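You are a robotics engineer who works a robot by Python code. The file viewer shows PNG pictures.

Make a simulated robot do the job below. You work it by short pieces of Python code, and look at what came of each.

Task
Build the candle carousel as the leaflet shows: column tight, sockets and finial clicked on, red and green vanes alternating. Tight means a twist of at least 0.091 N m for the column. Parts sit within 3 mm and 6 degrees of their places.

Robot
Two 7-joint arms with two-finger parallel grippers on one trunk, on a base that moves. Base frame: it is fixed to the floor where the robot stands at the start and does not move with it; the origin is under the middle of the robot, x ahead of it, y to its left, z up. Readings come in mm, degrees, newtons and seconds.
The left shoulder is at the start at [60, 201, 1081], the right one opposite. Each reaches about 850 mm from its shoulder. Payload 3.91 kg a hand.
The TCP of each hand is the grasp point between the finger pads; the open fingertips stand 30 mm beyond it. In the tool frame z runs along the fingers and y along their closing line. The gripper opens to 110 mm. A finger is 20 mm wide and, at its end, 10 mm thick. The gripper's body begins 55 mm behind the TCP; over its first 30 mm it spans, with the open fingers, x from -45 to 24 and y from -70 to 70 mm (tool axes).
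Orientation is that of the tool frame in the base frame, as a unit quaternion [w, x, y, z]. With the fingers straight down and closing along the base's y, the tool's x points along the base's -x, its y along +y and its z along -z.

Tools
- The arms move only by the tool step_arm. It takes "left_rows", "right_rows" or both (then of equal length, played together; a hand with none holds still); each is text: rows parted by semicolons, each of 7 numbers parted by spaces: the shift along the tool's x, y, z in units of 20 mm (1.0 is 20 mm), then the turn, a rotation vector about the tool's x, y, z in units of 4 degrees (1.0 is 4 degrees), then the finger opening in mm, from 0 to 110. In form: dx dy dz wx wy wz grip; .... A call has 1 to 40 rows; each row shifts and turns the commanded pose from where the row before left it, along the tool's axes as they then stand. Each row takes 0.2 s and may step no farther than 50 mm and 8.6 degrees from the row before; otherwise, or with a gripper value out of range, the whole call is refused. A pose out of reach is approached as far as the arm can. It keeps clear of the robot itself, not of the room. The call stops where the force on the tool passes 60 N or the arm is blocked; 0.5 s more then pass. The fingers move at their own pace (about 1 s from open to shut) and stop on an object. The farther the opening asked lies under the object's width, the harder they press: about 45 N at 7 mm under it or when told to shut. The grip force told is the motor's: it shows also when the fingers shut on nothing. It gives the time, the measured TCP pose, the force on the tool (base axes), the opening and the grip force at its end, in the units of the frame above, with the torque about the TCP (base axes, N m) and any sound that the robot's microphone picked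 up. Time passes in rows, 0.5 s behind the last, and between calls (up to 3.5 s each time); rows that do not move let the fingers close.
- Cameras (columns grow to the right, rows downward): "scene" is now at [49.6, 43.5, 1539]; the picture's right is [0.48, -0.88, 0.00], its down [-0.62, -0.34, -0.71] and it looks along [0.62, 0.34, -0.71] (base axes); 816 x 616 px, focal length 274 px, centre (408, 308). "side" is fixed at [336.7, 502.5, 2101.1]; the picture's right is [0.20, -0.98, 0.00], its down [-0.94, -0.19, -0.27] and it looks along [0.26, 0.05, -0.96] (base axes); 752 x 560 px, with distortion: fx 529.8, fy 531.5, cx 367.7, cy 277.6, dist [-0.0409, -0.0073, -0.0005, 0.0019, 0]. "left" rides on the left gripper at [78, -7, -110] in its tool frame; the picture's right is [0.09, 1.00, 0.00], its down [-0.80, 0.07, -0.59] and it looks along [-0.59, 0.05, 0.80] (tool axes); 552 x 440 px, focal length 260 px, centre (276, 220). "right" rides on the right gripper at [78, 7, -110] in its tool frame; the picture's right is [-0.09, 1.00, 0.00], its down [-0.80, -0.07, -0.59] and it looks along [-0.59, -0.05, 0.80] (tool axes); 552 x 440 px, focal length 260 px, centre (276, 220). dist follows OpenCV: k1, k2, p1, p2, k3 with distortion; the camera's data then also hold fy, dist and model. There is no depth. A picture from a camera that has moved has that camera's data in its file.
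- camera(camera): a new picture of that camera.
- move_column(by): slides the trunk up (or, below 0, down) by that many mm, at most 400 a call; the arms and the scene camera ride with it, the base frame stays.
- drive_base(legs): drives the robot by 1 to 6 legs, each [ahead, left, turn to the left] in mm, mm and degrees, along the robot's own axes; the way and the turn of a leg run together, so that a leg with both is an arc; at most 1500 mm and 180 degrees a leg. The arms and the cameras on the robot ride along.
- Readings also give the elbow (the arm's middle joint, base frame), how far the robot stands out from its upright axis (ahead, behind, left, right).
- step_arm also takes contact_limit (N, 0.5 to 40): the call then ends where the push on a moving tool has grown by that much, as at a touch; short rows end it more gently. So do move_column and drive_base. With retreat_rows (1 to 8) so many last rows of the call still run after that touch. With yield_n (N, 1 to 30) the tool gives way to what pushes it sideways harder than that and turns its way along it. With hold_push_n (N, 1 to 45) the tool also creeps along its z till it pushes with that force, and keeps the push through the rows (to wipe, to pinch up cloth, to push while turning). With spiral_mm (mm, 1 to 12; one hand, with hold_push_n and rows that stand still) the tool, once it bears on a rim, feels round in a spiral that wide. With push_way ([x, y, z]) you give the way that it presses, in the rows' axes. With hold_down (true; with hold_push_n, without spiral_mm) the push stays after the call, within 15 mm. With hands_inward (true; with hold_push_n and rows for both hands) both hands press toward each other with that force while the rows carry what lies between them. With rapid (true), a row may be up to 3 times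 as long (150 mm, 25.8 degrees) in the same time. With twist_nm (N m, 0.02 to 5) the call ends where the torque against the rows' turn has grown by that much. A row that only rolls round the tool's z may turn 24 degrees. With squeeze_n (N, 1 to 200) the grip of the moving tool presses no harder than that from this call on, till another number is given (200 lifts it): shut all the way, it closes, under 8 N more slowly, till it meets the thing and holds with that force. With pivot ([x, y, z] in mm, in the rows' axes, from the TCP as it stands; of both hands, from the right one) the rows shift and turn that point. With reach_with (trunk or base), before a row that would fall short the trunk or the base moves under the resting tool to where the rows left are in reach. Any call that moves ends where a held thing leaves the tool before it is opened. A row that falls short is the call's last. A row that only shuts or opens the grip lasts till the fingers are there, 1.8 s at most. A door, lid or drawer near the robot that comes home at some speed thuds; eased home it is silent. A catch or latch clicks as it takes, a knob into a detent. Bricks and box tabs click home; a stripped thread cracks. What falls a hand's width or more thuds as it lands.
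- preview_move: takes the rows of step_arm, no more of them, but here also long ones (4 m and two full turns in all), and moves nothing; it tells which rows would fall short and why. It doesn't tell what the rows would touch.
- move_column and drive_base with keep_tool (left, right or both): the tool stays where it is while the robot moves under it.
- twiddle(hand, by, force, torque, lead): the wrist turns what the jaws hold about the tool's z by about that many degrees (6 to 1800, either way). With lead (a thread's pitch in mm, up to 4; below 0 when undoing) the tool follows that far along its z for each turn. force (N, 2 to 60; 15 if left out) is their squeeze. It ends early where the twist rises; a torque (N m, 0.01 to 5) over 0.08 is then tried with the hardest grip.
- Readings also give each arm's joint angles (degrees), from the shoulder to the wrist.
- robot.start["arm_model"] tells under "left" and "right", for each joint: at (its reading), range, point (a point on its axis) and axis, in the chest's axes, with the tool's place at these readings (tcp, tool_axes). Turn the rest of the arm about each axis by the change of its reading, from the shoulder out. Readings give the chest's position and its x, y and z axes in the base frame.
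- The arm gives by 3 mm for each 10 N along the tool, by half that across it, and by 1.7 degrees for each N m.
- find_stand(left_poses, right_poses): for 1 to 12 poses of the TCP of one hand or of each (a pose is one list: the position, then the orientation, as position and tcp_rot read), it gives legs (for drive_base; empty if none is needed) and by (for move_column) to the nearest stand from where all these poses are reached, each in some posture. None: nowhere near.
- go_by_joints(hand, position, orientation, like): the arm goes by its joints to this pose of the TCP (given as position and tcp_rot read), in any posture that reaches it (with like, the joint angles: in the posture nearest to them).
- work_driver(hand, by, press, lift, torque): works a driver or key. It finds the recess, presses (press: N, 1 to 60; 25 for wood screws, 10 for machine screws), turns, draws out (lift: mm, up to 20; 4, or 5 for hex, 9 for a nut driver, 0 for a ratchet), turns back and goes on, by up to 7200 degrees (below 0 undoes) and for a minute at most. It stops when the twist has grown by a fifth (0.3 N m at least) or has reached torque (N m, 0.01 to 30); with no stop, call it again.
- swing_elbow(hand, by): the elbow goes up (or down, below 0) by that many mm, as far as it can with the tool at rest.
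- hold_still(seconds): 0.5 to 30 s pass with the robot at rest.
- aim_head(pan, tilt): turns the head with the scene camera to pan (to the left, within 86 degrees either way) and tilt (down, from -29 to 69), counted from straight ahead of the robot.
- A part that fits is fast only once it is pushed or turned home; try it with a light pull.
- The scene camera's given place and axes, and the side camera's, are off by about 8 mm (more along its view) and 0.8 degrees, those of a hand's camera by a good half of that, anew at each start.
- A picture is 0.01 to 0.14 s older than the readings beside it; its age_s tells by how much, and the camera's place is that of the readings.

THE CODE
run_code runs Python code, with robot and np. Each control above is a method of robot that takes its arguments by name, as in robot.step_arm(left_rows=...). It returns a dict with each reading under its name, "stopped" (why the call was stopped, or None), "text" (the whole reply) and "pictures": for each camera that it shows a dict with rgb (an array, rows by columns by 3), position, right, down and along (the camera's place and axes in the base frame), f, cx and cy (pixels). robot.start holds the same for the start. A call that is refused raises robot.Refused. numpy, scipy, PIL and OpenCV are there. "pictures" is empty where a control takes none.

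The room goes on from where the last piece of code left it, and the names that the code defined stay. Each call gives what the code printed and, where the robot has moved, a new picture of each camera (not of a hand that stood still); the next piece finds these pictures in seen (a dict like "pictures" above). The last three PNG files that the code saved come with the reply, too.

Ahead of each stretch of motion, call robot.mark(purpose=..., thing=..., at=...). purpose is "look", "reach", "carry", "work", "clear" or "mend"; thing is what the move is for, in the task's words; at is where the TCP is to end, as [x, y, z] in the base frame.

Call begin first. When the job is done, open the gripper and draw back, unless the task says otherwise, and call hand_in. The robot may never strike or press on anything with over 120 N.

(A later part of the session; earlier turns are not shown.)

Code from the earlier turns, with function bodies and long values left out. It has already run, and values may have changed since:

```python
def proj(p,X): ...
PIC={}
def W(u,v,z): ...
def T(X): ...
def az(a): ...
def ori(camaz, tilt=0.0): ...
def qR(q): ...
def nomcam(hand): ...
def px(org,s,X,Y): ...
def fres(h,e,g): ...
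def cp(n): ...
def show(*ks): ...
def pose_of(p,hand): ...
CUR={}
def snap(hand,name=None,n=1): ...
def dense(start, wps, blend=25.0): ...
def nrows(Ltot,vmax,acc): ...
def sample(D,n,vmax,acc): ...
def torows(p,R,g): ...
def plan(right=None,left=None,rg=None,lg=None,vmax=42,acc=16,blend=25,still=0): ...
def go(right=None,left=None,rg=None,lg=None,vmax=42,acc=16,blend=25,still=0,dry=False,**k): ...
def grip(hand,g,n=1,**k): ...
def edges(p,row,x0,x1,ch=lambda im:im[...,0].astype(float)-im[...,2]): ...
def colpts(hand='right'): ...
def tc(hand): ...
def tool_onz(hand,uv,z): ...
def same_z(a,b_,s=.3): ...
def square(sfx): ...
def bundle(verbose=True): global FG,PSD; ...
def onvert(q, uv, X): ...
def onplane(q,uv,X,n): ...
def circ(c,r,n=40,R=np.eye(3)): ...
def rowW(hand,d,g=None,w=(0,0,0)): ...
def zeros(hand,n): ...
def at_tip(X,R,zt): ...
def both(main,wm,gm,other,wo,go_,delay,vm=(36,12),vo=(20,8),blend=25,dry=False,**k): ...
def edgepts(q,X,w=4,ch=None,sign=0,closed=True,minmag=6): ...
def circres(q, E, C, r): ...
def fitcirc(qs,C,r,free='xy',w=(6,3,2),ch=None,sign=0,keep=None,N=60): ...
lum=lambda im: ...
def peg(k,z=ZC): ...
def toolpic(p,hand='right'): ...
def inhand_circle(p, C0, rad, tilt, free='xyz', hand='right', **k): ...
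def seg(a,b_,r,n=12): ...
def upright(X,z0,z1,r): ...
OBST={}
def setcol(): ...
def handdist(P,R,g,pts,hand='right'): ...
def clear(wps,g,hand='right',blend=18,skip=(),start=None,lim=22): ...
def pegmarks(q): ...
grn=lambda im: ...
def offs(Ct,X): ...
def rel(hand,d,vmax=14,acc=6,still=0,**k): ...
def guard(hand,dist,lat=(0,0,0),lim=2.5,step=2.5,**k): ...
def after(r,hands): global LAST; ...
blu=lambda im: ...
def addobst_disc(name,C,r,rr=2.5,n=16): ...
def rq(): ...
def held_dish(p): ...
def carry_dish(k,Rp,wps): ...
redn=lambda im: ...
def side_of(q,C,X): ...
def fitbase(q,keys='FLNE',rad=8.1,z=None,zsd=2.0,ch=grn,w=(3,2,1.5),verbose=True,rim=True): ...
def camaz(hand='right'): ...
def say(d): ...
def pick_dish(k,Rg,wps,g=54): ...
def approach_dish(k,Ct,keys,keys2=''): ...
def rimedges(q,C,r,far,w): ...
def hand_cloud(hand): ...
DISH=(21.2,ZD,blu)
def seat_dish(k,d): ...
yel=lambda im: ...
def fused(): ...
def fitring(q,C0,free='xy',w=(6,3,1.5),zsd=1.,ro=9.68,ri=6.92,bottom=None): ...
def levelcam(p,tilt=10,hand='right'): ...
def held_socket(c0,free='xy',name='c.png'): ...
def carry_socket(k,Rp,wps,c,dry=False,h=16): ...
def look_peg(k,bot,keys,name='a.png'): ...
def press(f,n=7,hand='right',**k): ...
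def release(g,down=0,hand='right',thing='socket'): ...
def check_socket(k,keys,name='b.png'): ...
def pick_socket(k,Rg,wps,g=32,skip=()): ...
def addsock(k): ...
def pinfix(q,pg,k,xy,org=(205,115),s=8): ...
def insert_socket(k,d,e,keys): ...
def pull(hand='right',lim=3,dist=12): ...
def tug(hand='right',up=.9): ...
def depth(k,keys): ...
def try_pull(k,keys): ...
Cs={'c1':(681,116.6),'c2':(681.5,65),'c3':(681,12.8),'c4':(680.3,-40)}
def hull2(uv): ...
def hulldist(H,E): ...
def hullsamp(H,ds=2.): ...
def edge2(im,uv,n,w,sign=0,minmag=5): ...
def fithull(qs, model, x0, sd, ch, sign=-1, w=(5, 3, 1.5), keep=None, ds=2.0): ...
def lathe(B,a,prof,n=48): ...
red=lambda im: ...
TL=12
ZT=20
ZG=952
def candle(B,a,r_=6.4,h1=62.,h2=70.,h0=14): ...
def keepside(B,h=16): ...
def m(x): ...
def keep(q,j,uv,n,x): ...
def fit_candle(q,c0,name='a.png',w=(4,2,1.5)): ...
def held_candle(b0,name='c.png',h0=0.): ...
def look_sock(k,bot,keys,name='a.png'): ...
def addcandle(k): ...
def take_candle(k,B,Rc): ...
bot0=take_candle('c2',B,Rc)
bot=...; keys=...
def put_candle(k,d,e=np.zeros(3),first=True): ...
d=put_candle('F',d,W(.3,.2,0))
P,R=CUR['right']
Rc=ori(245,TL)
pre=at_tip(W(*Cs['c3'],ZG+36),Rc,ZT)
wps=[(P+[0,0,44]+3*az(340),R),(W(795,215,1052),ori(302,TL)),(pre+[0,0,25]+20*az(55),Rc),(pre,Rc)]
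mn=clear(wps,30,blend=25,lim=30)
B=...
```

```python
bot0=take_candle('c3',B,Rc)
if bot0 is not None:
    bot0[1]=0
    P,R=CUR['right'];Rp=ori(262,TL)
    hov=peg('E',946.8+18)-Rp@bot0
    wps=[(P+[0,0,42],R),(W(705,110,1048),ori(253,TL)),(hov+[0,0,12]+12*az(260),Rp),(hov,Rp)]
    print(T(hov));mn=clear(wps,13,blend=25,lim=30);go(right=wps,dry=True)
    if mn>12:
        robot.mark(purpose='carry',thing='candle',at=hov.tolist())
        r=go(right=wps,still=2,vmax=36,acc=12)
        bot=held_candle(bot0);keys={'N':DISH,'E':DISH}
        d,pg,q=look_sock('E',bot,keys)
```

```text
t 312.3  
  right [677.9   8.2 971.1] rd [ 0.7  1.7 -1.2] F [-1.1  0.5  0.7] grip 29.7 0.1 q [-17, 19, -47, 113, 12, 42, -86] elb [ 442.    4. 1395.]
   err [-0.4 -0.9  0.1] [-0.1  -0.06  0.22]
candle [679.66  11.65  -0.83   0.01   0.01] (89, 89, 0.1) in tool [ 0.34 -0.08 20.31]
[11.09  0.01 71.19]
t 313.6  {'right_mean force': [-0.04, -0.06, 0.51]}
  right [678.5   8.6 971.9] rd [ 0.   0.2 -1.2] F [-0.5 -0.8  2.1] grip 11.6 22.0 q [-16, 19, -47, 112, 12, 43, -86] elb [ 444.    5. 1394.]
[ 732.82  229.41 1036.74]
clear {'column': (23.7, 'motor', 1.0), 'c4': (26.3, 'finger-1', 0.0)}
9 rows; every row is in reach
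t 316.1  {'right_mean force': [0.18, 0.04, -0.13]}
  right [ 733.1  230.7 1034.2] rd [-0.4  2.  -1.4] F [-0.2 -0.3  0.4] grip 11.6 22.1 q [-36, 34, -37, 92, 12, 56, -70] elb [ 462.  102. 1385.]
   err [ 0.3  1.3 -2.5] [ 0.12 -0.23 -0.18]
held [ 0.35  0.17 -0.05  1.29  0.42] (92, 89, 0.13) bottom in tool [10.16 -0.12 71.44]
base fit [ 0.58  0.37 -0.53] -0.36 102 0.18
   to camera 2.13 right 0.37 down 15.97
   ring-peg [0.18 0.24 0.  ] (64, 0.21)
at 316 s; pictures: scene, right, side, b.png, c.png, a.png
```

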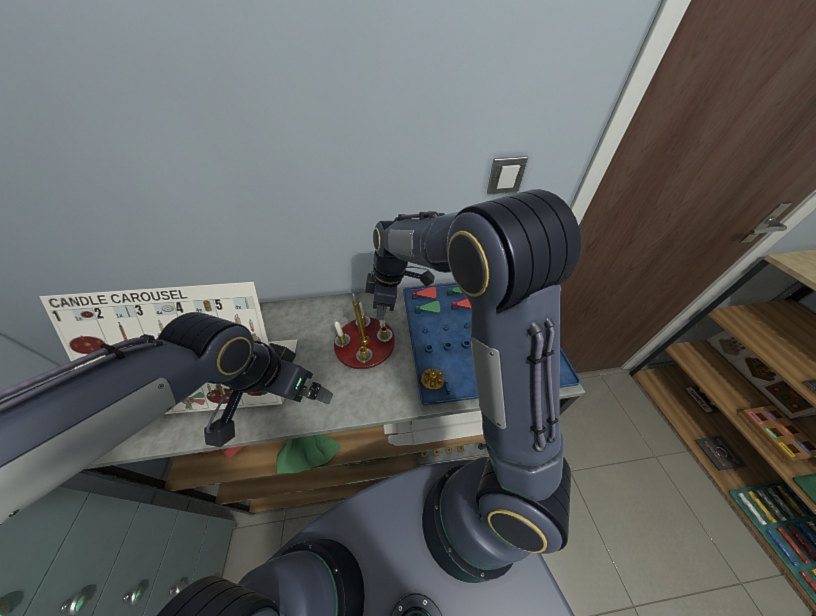

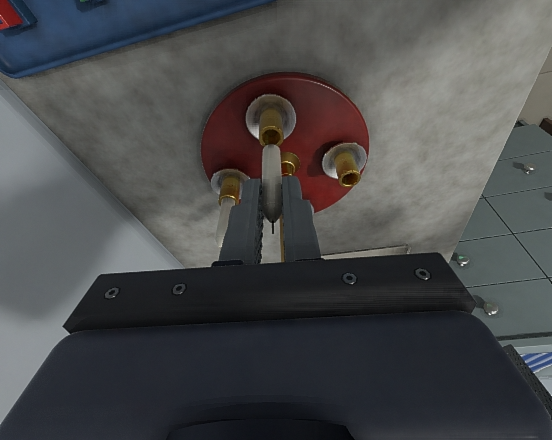

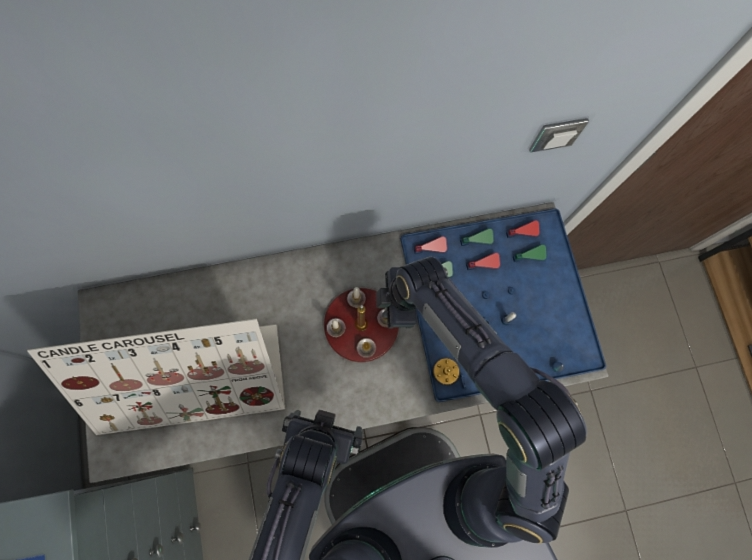

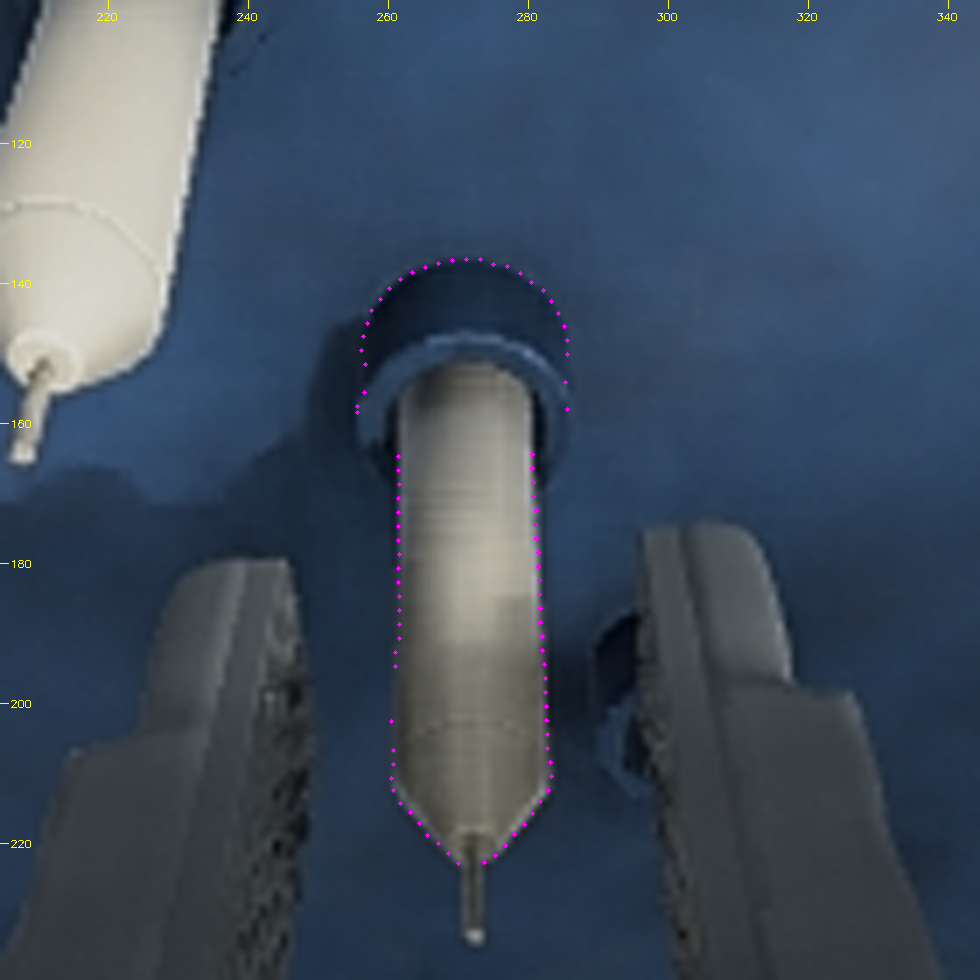

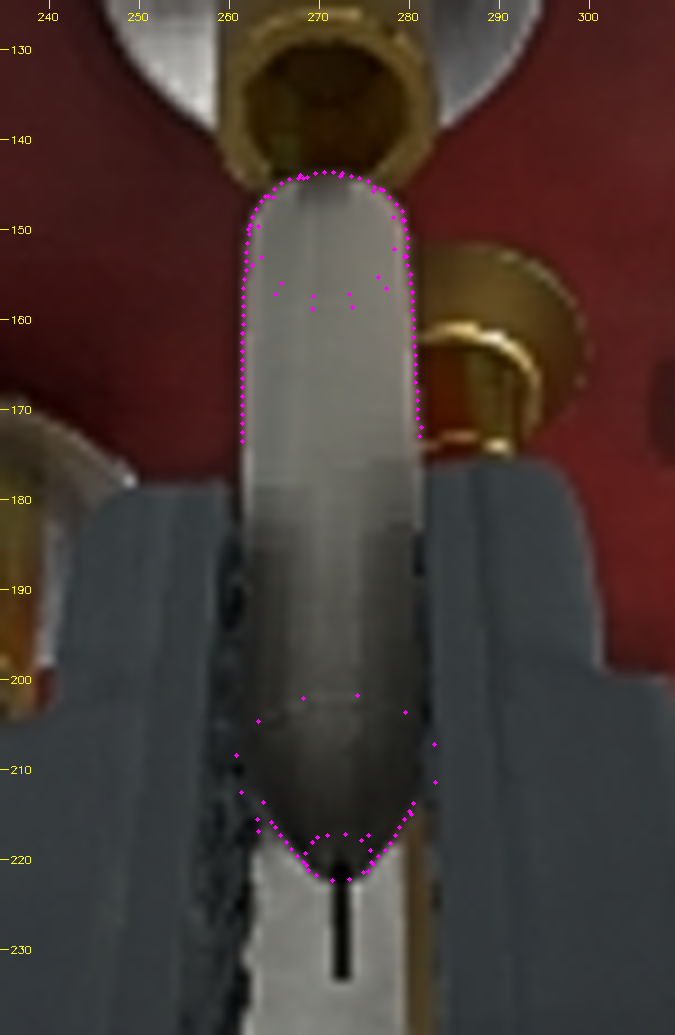

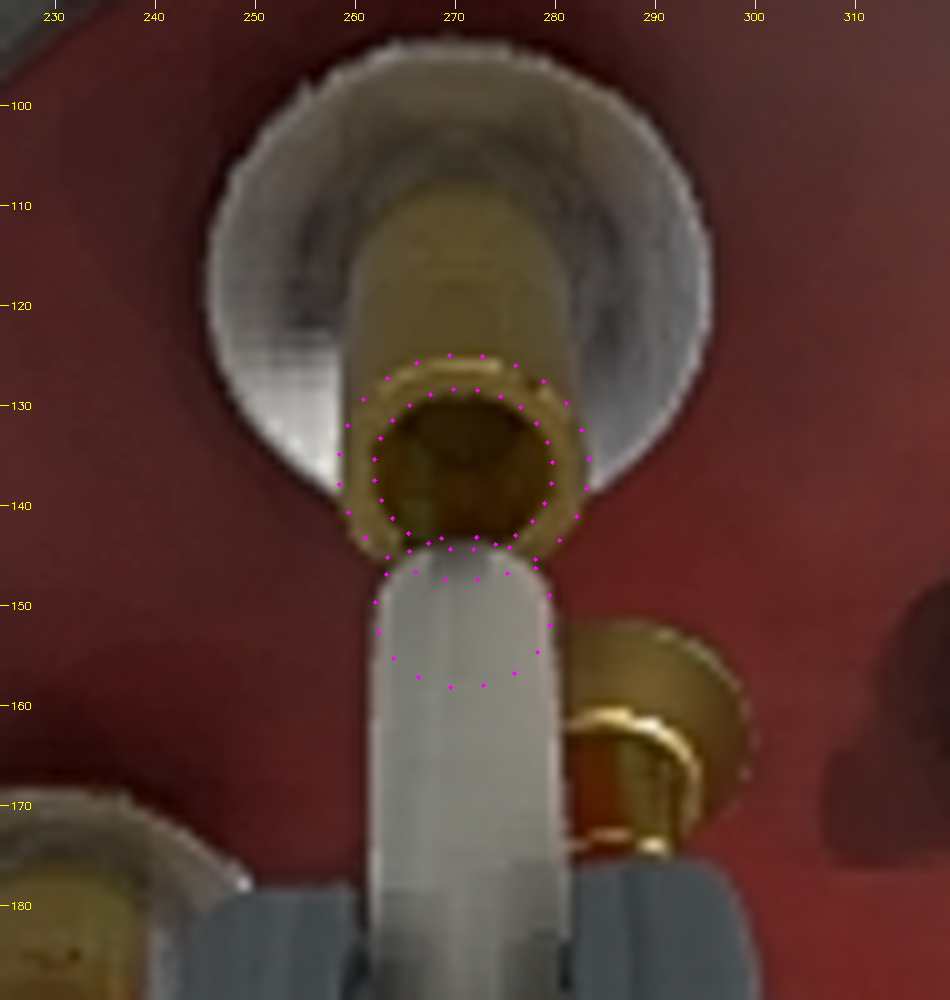

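```python
print(proj(q,pg('E',946.8-15.6)-6.92*az(262)))
d=put_candle('E',d,W(.1,.2,0))
```

```text
[271.57 134.03]
t 317.2  {'right_mean force': [0.24, 0.07, -0.63]}
  right [ 731.6  228.  1024.8] rd [ 0.7  1.3 -1.1] F [-0.   0.7 -0.1] grip 11.6 22.4 q [-35, 34, -36, 93, 13, 55, -71] elb [ 469.  100. 1381.]
   err [-1.  -0.9  2.5] [0.04 0.09 0.03]
base fit [-0.58  1.01  1.12] -0.29 107 0.18
   to camera -1.22 right 0.26 down 4.86
   ring-peg [-0.    0.09  0.  ] (39, 0.3)
   to camera -1.43 right 0.19 down 4.86
t 319.9 STOP stopped in row 11 (right hand): the force on the tool changed by as much as was asked; the commanded pose now  
  right [ 733.4  228.  1003.3] rd [0.4 1.4 0.2] F [-0.8  2.  -0.1] grip 11.6 22.0 q [-33, 36, -35, 94, 14, 52, -72] elb [ 480.  105. 1375.]
   sank 21.4 of 27.859073230422723
base fit [ 0.08  0.13 -0.83] -0.21 94 0.17
   to camera -0.05 right 1.07 down -14.60
   ring-peg [-0.22 -0.31  0.  ] (20, 0.31)
at 320 s; pictures: scene, right, side, a.png, b.png
```

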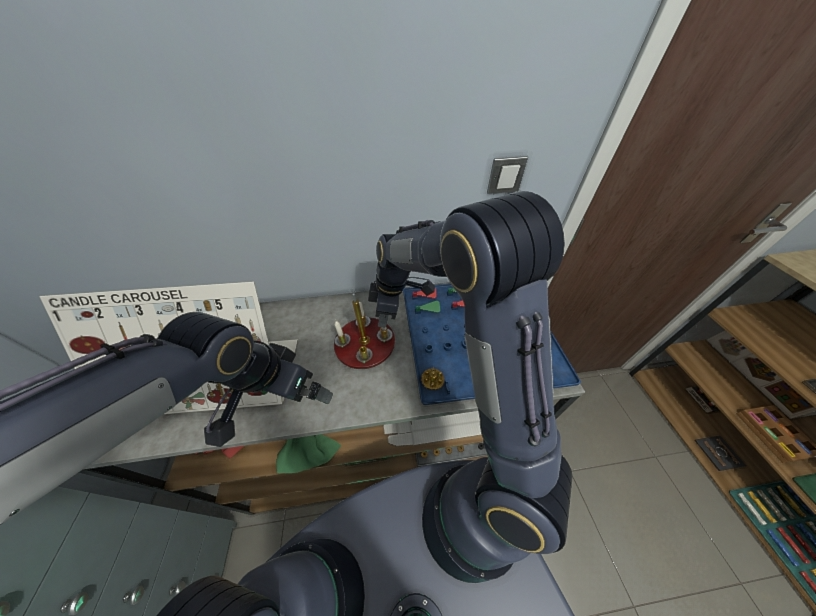

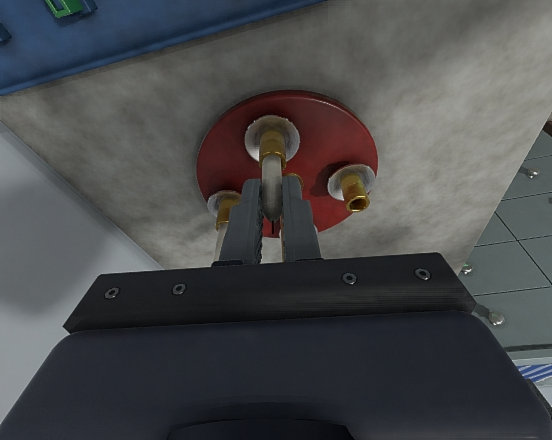

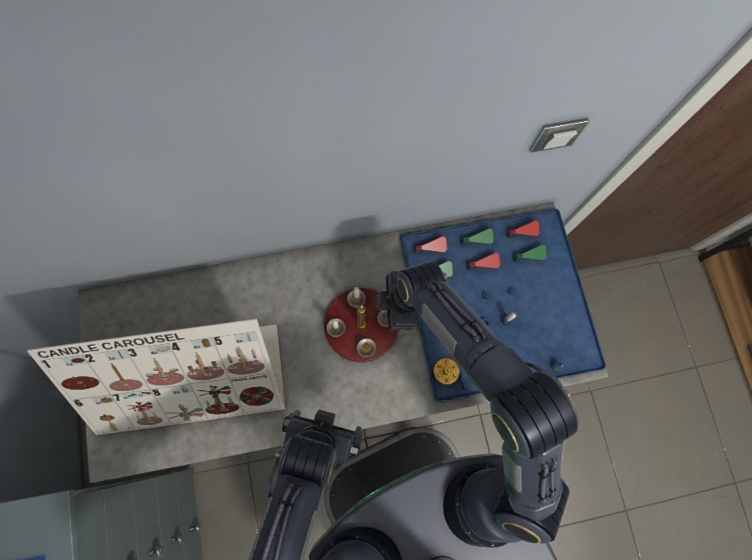

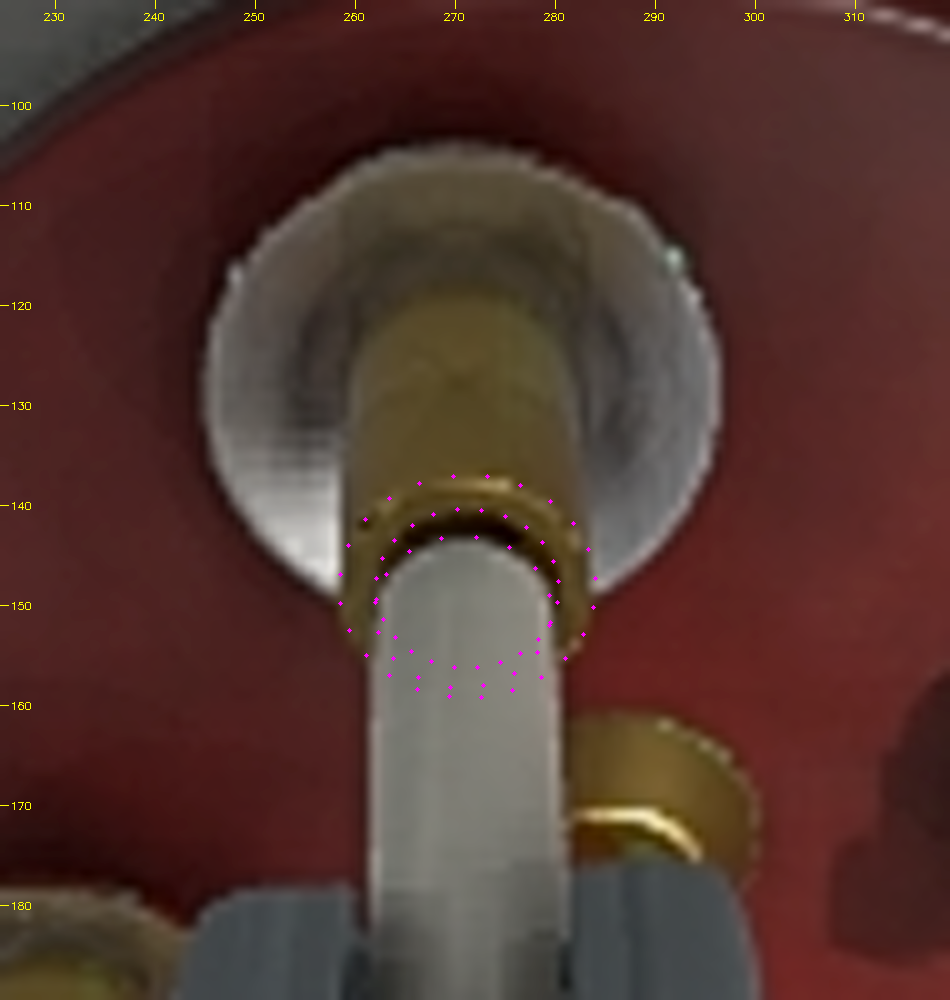

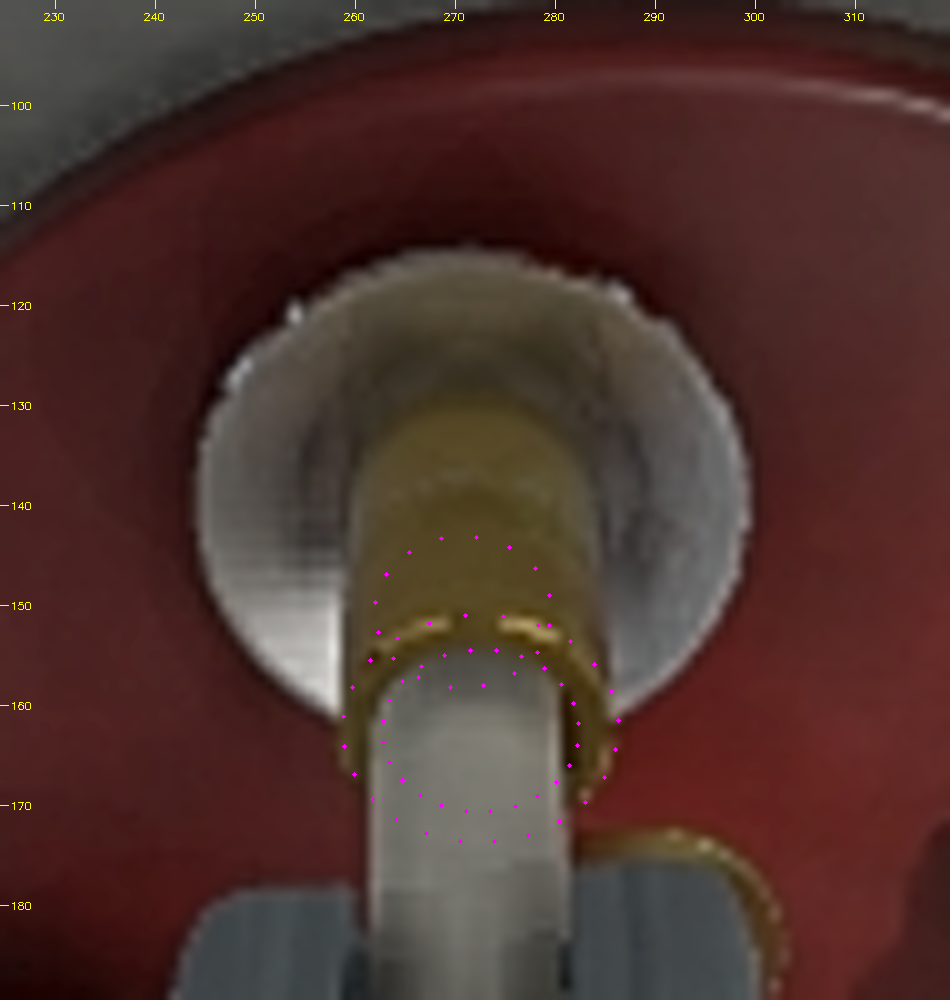

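```python
release(30,thing='candle');addcandle('E')
P,R=CUR['right'];Rc=ori(222,TL)
pre=at_tip(W(*Cs['c4'],ZG+36)+W(-1,-1.2,0),Rc,ZT)
wps=[(P+[0,0,44]+3*az(270),R),(W(712,130,1048),ori(248,TL)),(pre+[0,0,25]+20*az(80),Rc),(pre,Rc)]
print(T(pre));mn=clear(wps,30,blend=25,lim=30);go(right=wps,dry=True)
if mn>6:
    robot.mark(purpose='reach',thing='candle',at=pre.tolist())
    r=go(right=wps,still=2)
    PIC['rc4']=('right',snap('right',n=3))
    B=fit_candle(rq(),Cs['c4'],w=(6,3,1.5))
```

```text
t 320.7  {'right_mean force': [-0.36, 0.56, 0.13]}
  right [ 733.4  228.3 1003.9] rd [ 0.4  0.7 -0.7] F [ 0.2  0.2 -0.2] grip 29.8 0.0 q [-33, 36, -35, 94, 13, 52, -72] elb [ 478.  106. 1379.]
[ 677.43  -42.4  1007.56]
clear {'column': (19.2, 'motor', 0.0), 'c4': (10.4, 'finger+1', 1.0), 'sockE': (26.0, 'finger+1', 0.0), 'candE': (7.3, 'finger+1', 0.05)}
10 rows; every row is in reach
t 323.8  {'right_mean force': [0.14, -0.02, -0.11]}
  right [ 675.3  -42.  1009.1] rd [ 0.8 -0.4 -3.4] F [-0.  -0.1  0.5] grip 29.8 0.0 q [-23, 13, -58, 111, 6, 45, -66] elb [ 407.  -12. 1401.]
   err [-2.1  0.4  1.5] [-0.01  0.02  0.18]
candle [680.38 -37.43   0.16   0.08   0.01] (77, 74, 0.1) in tool [ 5.13  0.02 57.09]
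at 324 s; pictures: scene, right, side, a.png
```

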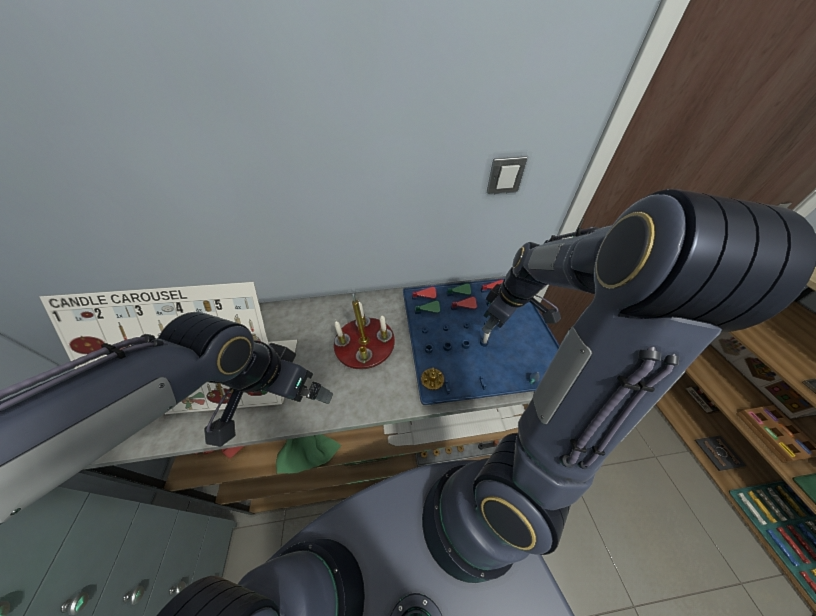

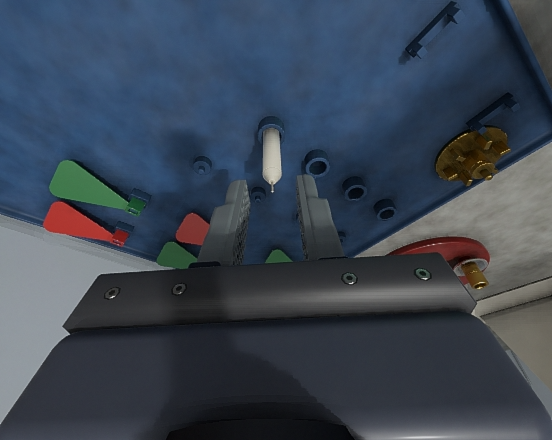

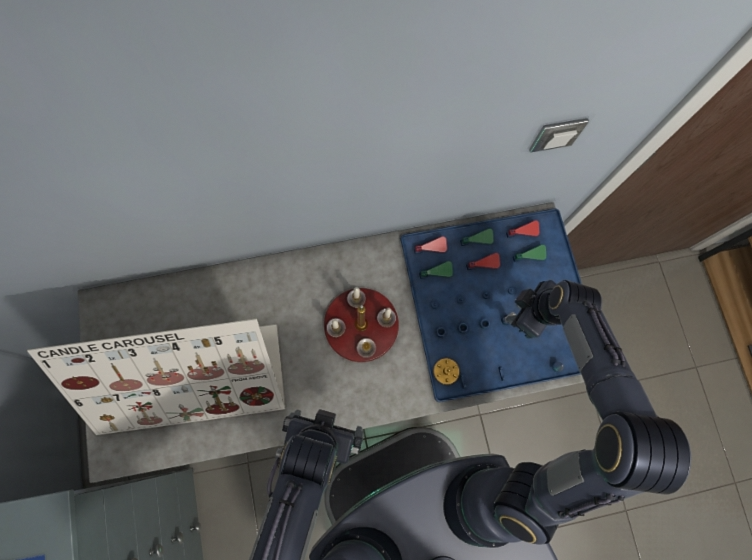

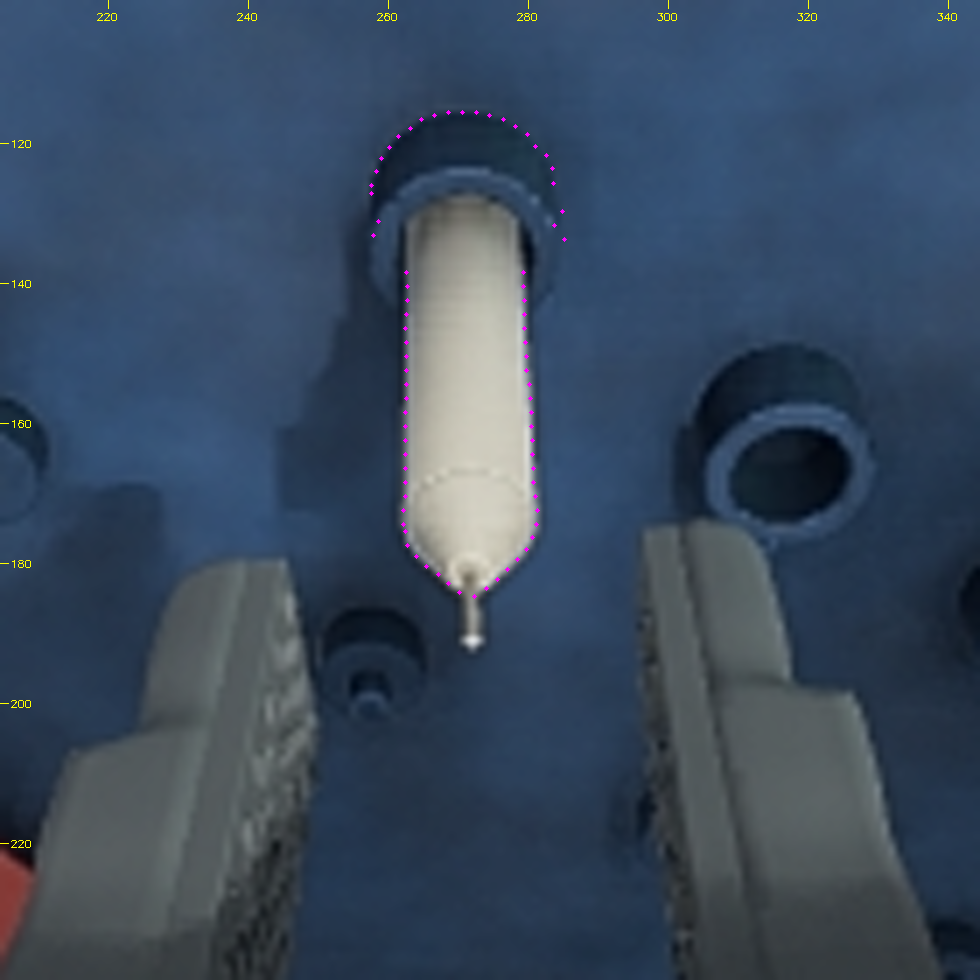

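```python
bot0=take_candle('c4',B,Rc)
if bot0 is not None:
    bot0[1]=0
    P,R=CUR['right'];Rp=ori(195,TL)
    hov=peg('N',946.8+18)-Rp@bot0
    wps=[(P+[0,0,42],R),(W(660,110,1048),ori(210,TL)),(hov+[0,0,12]+14*az(255),Rp),(hov,Rp)]
    print(T(hov));mn=clear(wps,13,blend=25,lim=30);go(right=wps,dry=True)
    if mn>12:
        robot.mark(purpose='carry',thing='candle',at=hov.tolist())
        r=go(right=wps,still=2,vmax=36,acc=12)
        bot=held_candle(bot0);keys={'N':DISH,'E':DISH,'L':DISH}
        d,pg,q=look_sock('N',bot,keys)
```

```text
t 325.1  
  right [677.6 -42.4 970.9] rd [ 0.   3.9 -2.1] F [0.2 0.6 0. ] grip 29.8 0.2 q [-15, 18, -53, 113, 14, 39, -72] elb [ 437.   -0. 1394.]
   err [ 0.3 -2.2 -0.8] [-0.01  0.01  0.17]
candle [680.54 -40.59  -0.44   0.08  -0.03] (98, 95, 0.11) in tool [ 0.68 -0.63 19.62]
[11.48 -0.62 70.49]
t 326.5  {'right_mean force': [0.0, -0.06, -0.01]}
  right [677.6 -41.1 971.1] rd [ 0.2  2.7 -2.4] F [-0.5  0.1  0.4] grip 11.6 24.0 q [-15, 18, -53, 113, 14, 40, -72] elb [ 440.   -2. 1393.]
[ 671.09  289.66 1036.13]
clear {'column': (22.0, 'motor', 1.0)}
11 rows; every row is in reach
t 330.4  {'right_mean force': [0.06, -0.04, 0.09]}
  right [ 672.   290.2 1036.7] rd [ 1.5  0.5 -1.7] F [0.4 0.6 0.1] grip 11.6 24.5 q [-63, 39, -52, 101, 9, 48, 12] elb [ 386.  161. 1394.]
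   err [0.9 0.5 0.6] [-0.03 -0.11 -0.11]
held [-0.04  0.02  0.28  0.92  0.37] (96, 91, 0.23) bottom in tool [10.42 -0.04 70.43]
base fit [-1.08  0.87  0.44] -0.31 127 0.24
   to camera 2.94 right 1.25 down 18.42
   ring-peg [-0.18  0.08 -0.  ] (62, 0.25)
at 330 s; pictures: scene, right, side, b.png, c.png, a.png
```

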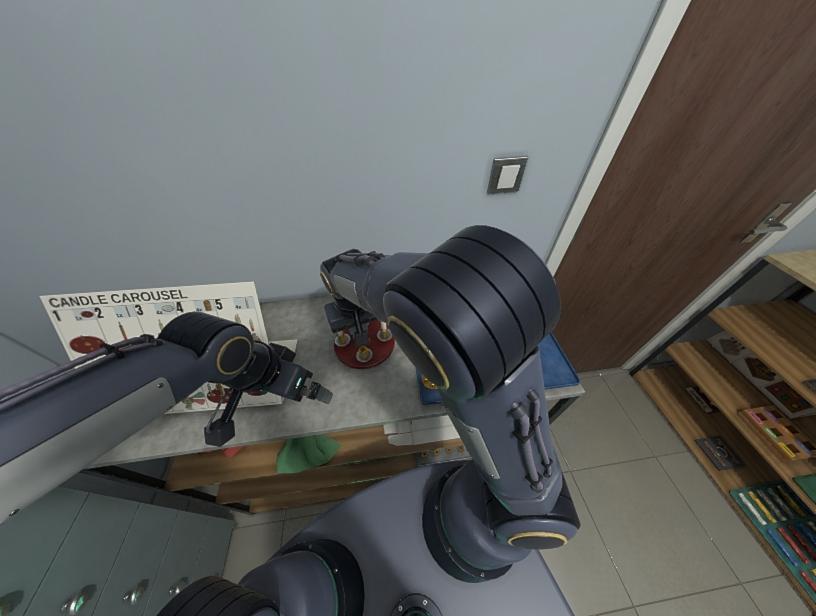

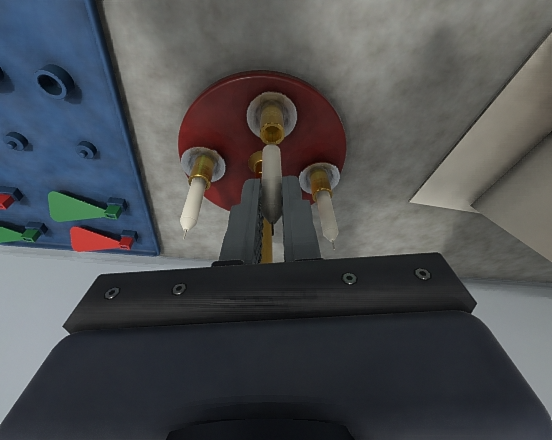

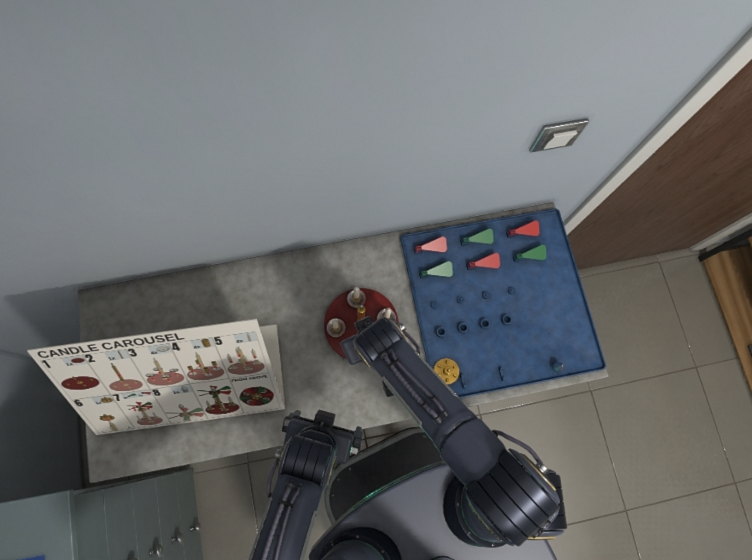

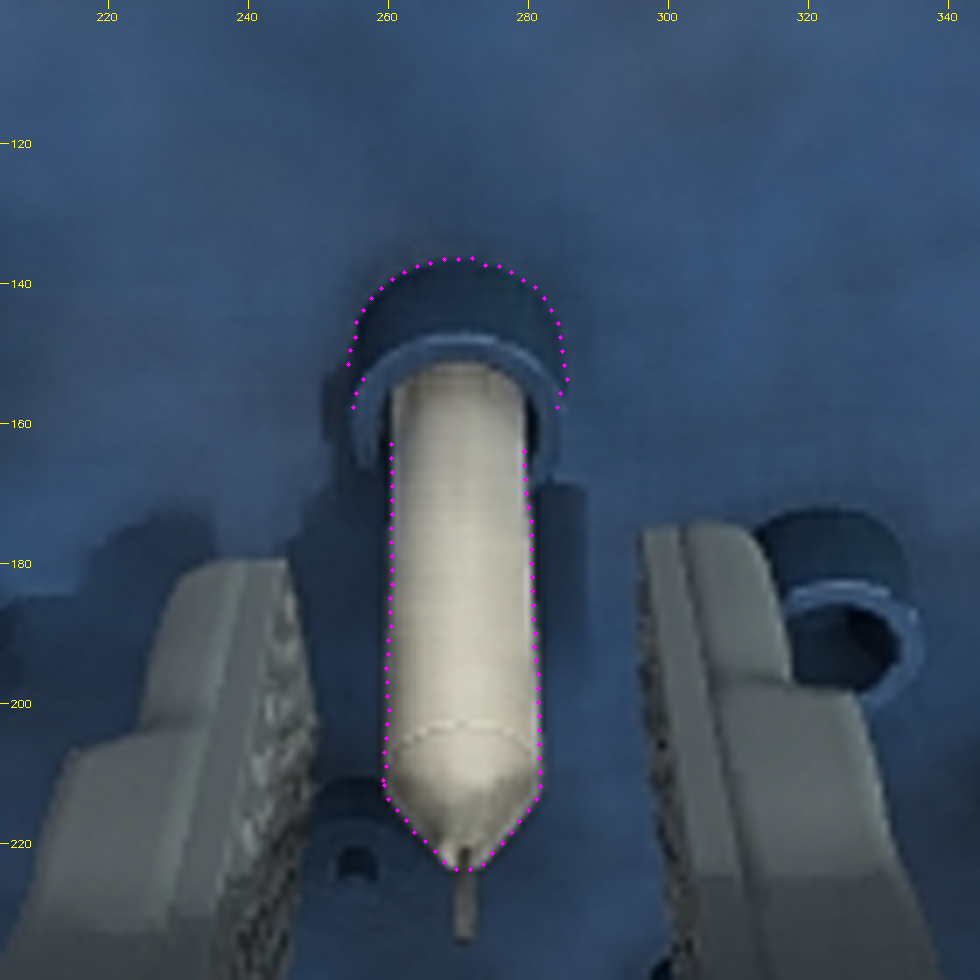

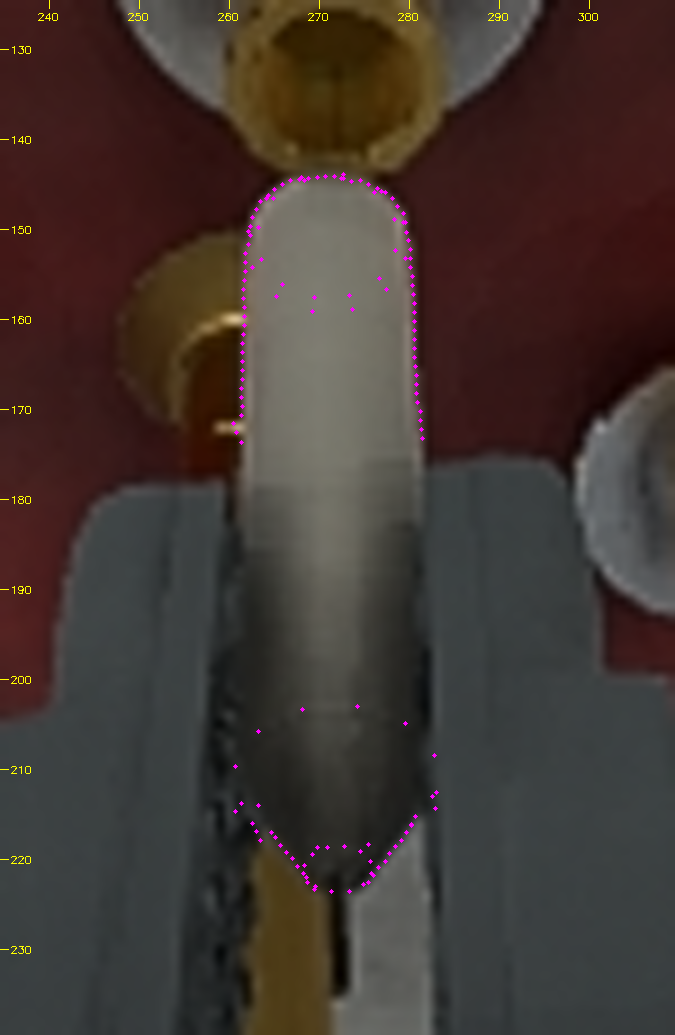

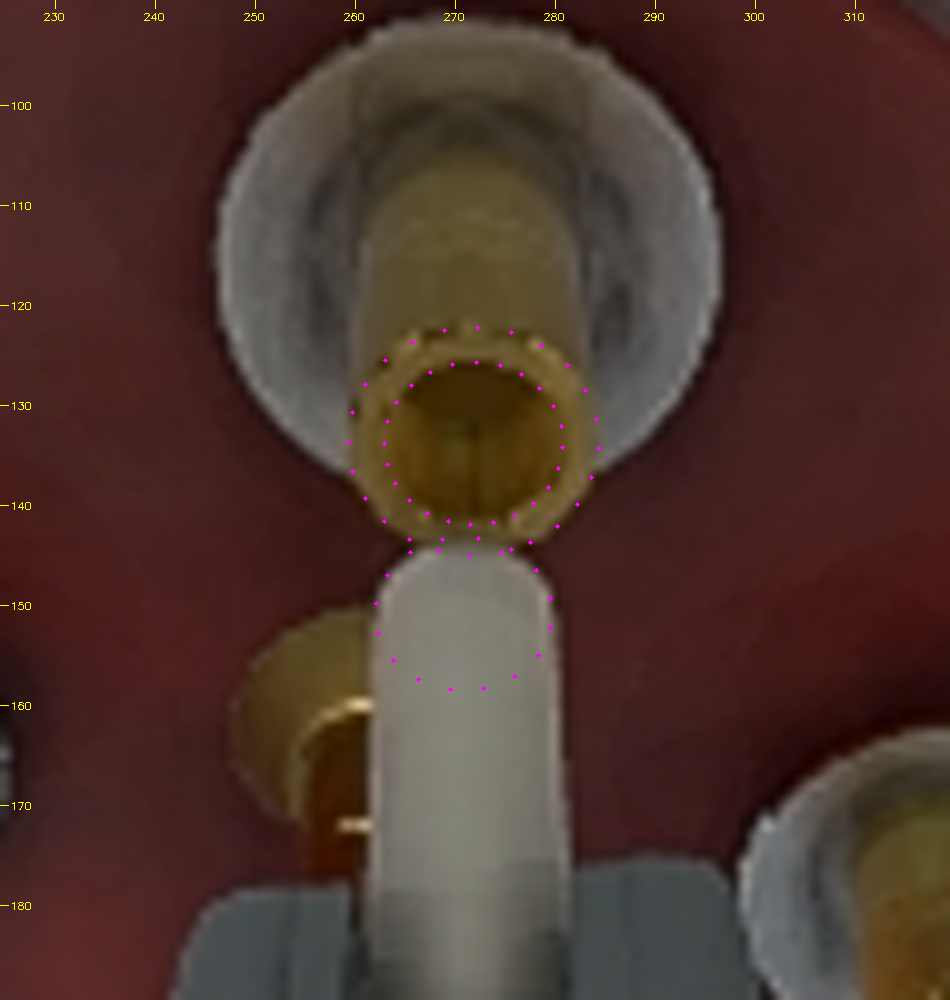

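```python
PIC['rN']=('right',snap('right',n=3))
d=put_candle('N',d,W(.3,0,0))
```

```text
t 331.4  {'right_mean force': [-0.26, 0.01, -0.46]}
  right [ 670.   290.6 1021. ] rd [ 0.8  2.1 -0.9] F [0.2 0.7 0.3] grip 11.6 24.3 q [-63, 40, -50, 102, 10, 45, 12] elb [ 392.  171. 1390.]
   err [ 0.8 -0.1 -1.3] [ 0.02 -0.07  0.01]
base fit [-0.38 -0.01  0.78] -0.31 110 0.28
   to camera 0.73 right -0.68 down 2.41
   ring-peg [-0.54  0.53 -0.  ] (31, 0.39)
   to camera 0.44 right -0.76 down 2.41
t 334.0 STOP stopped in row 11 (right hand): the force on the tool changed by as much as was asked; the commanded pose now  
  right [ 670.5  289.7 1003. ] rd [ 0.9  1.4 -1.7] F [ 0.3  0.1 -0.4] grip 11.6 24.8 q [-61, 41, -49, 104, 10, 42, 12] elb [ 399.  175. 1388.]
   sank 18.0 of 25.408719022339938
base fit [-0.38 -0.09  1.34] -0.38 109 0.32
   to camera 0.87 right 0.37 down -16.17
   ring-peg [-0.89  0.22  0.  ] (26, 0.37)
at 334 s; pictures: scene, right, side, a.png, b.png
```

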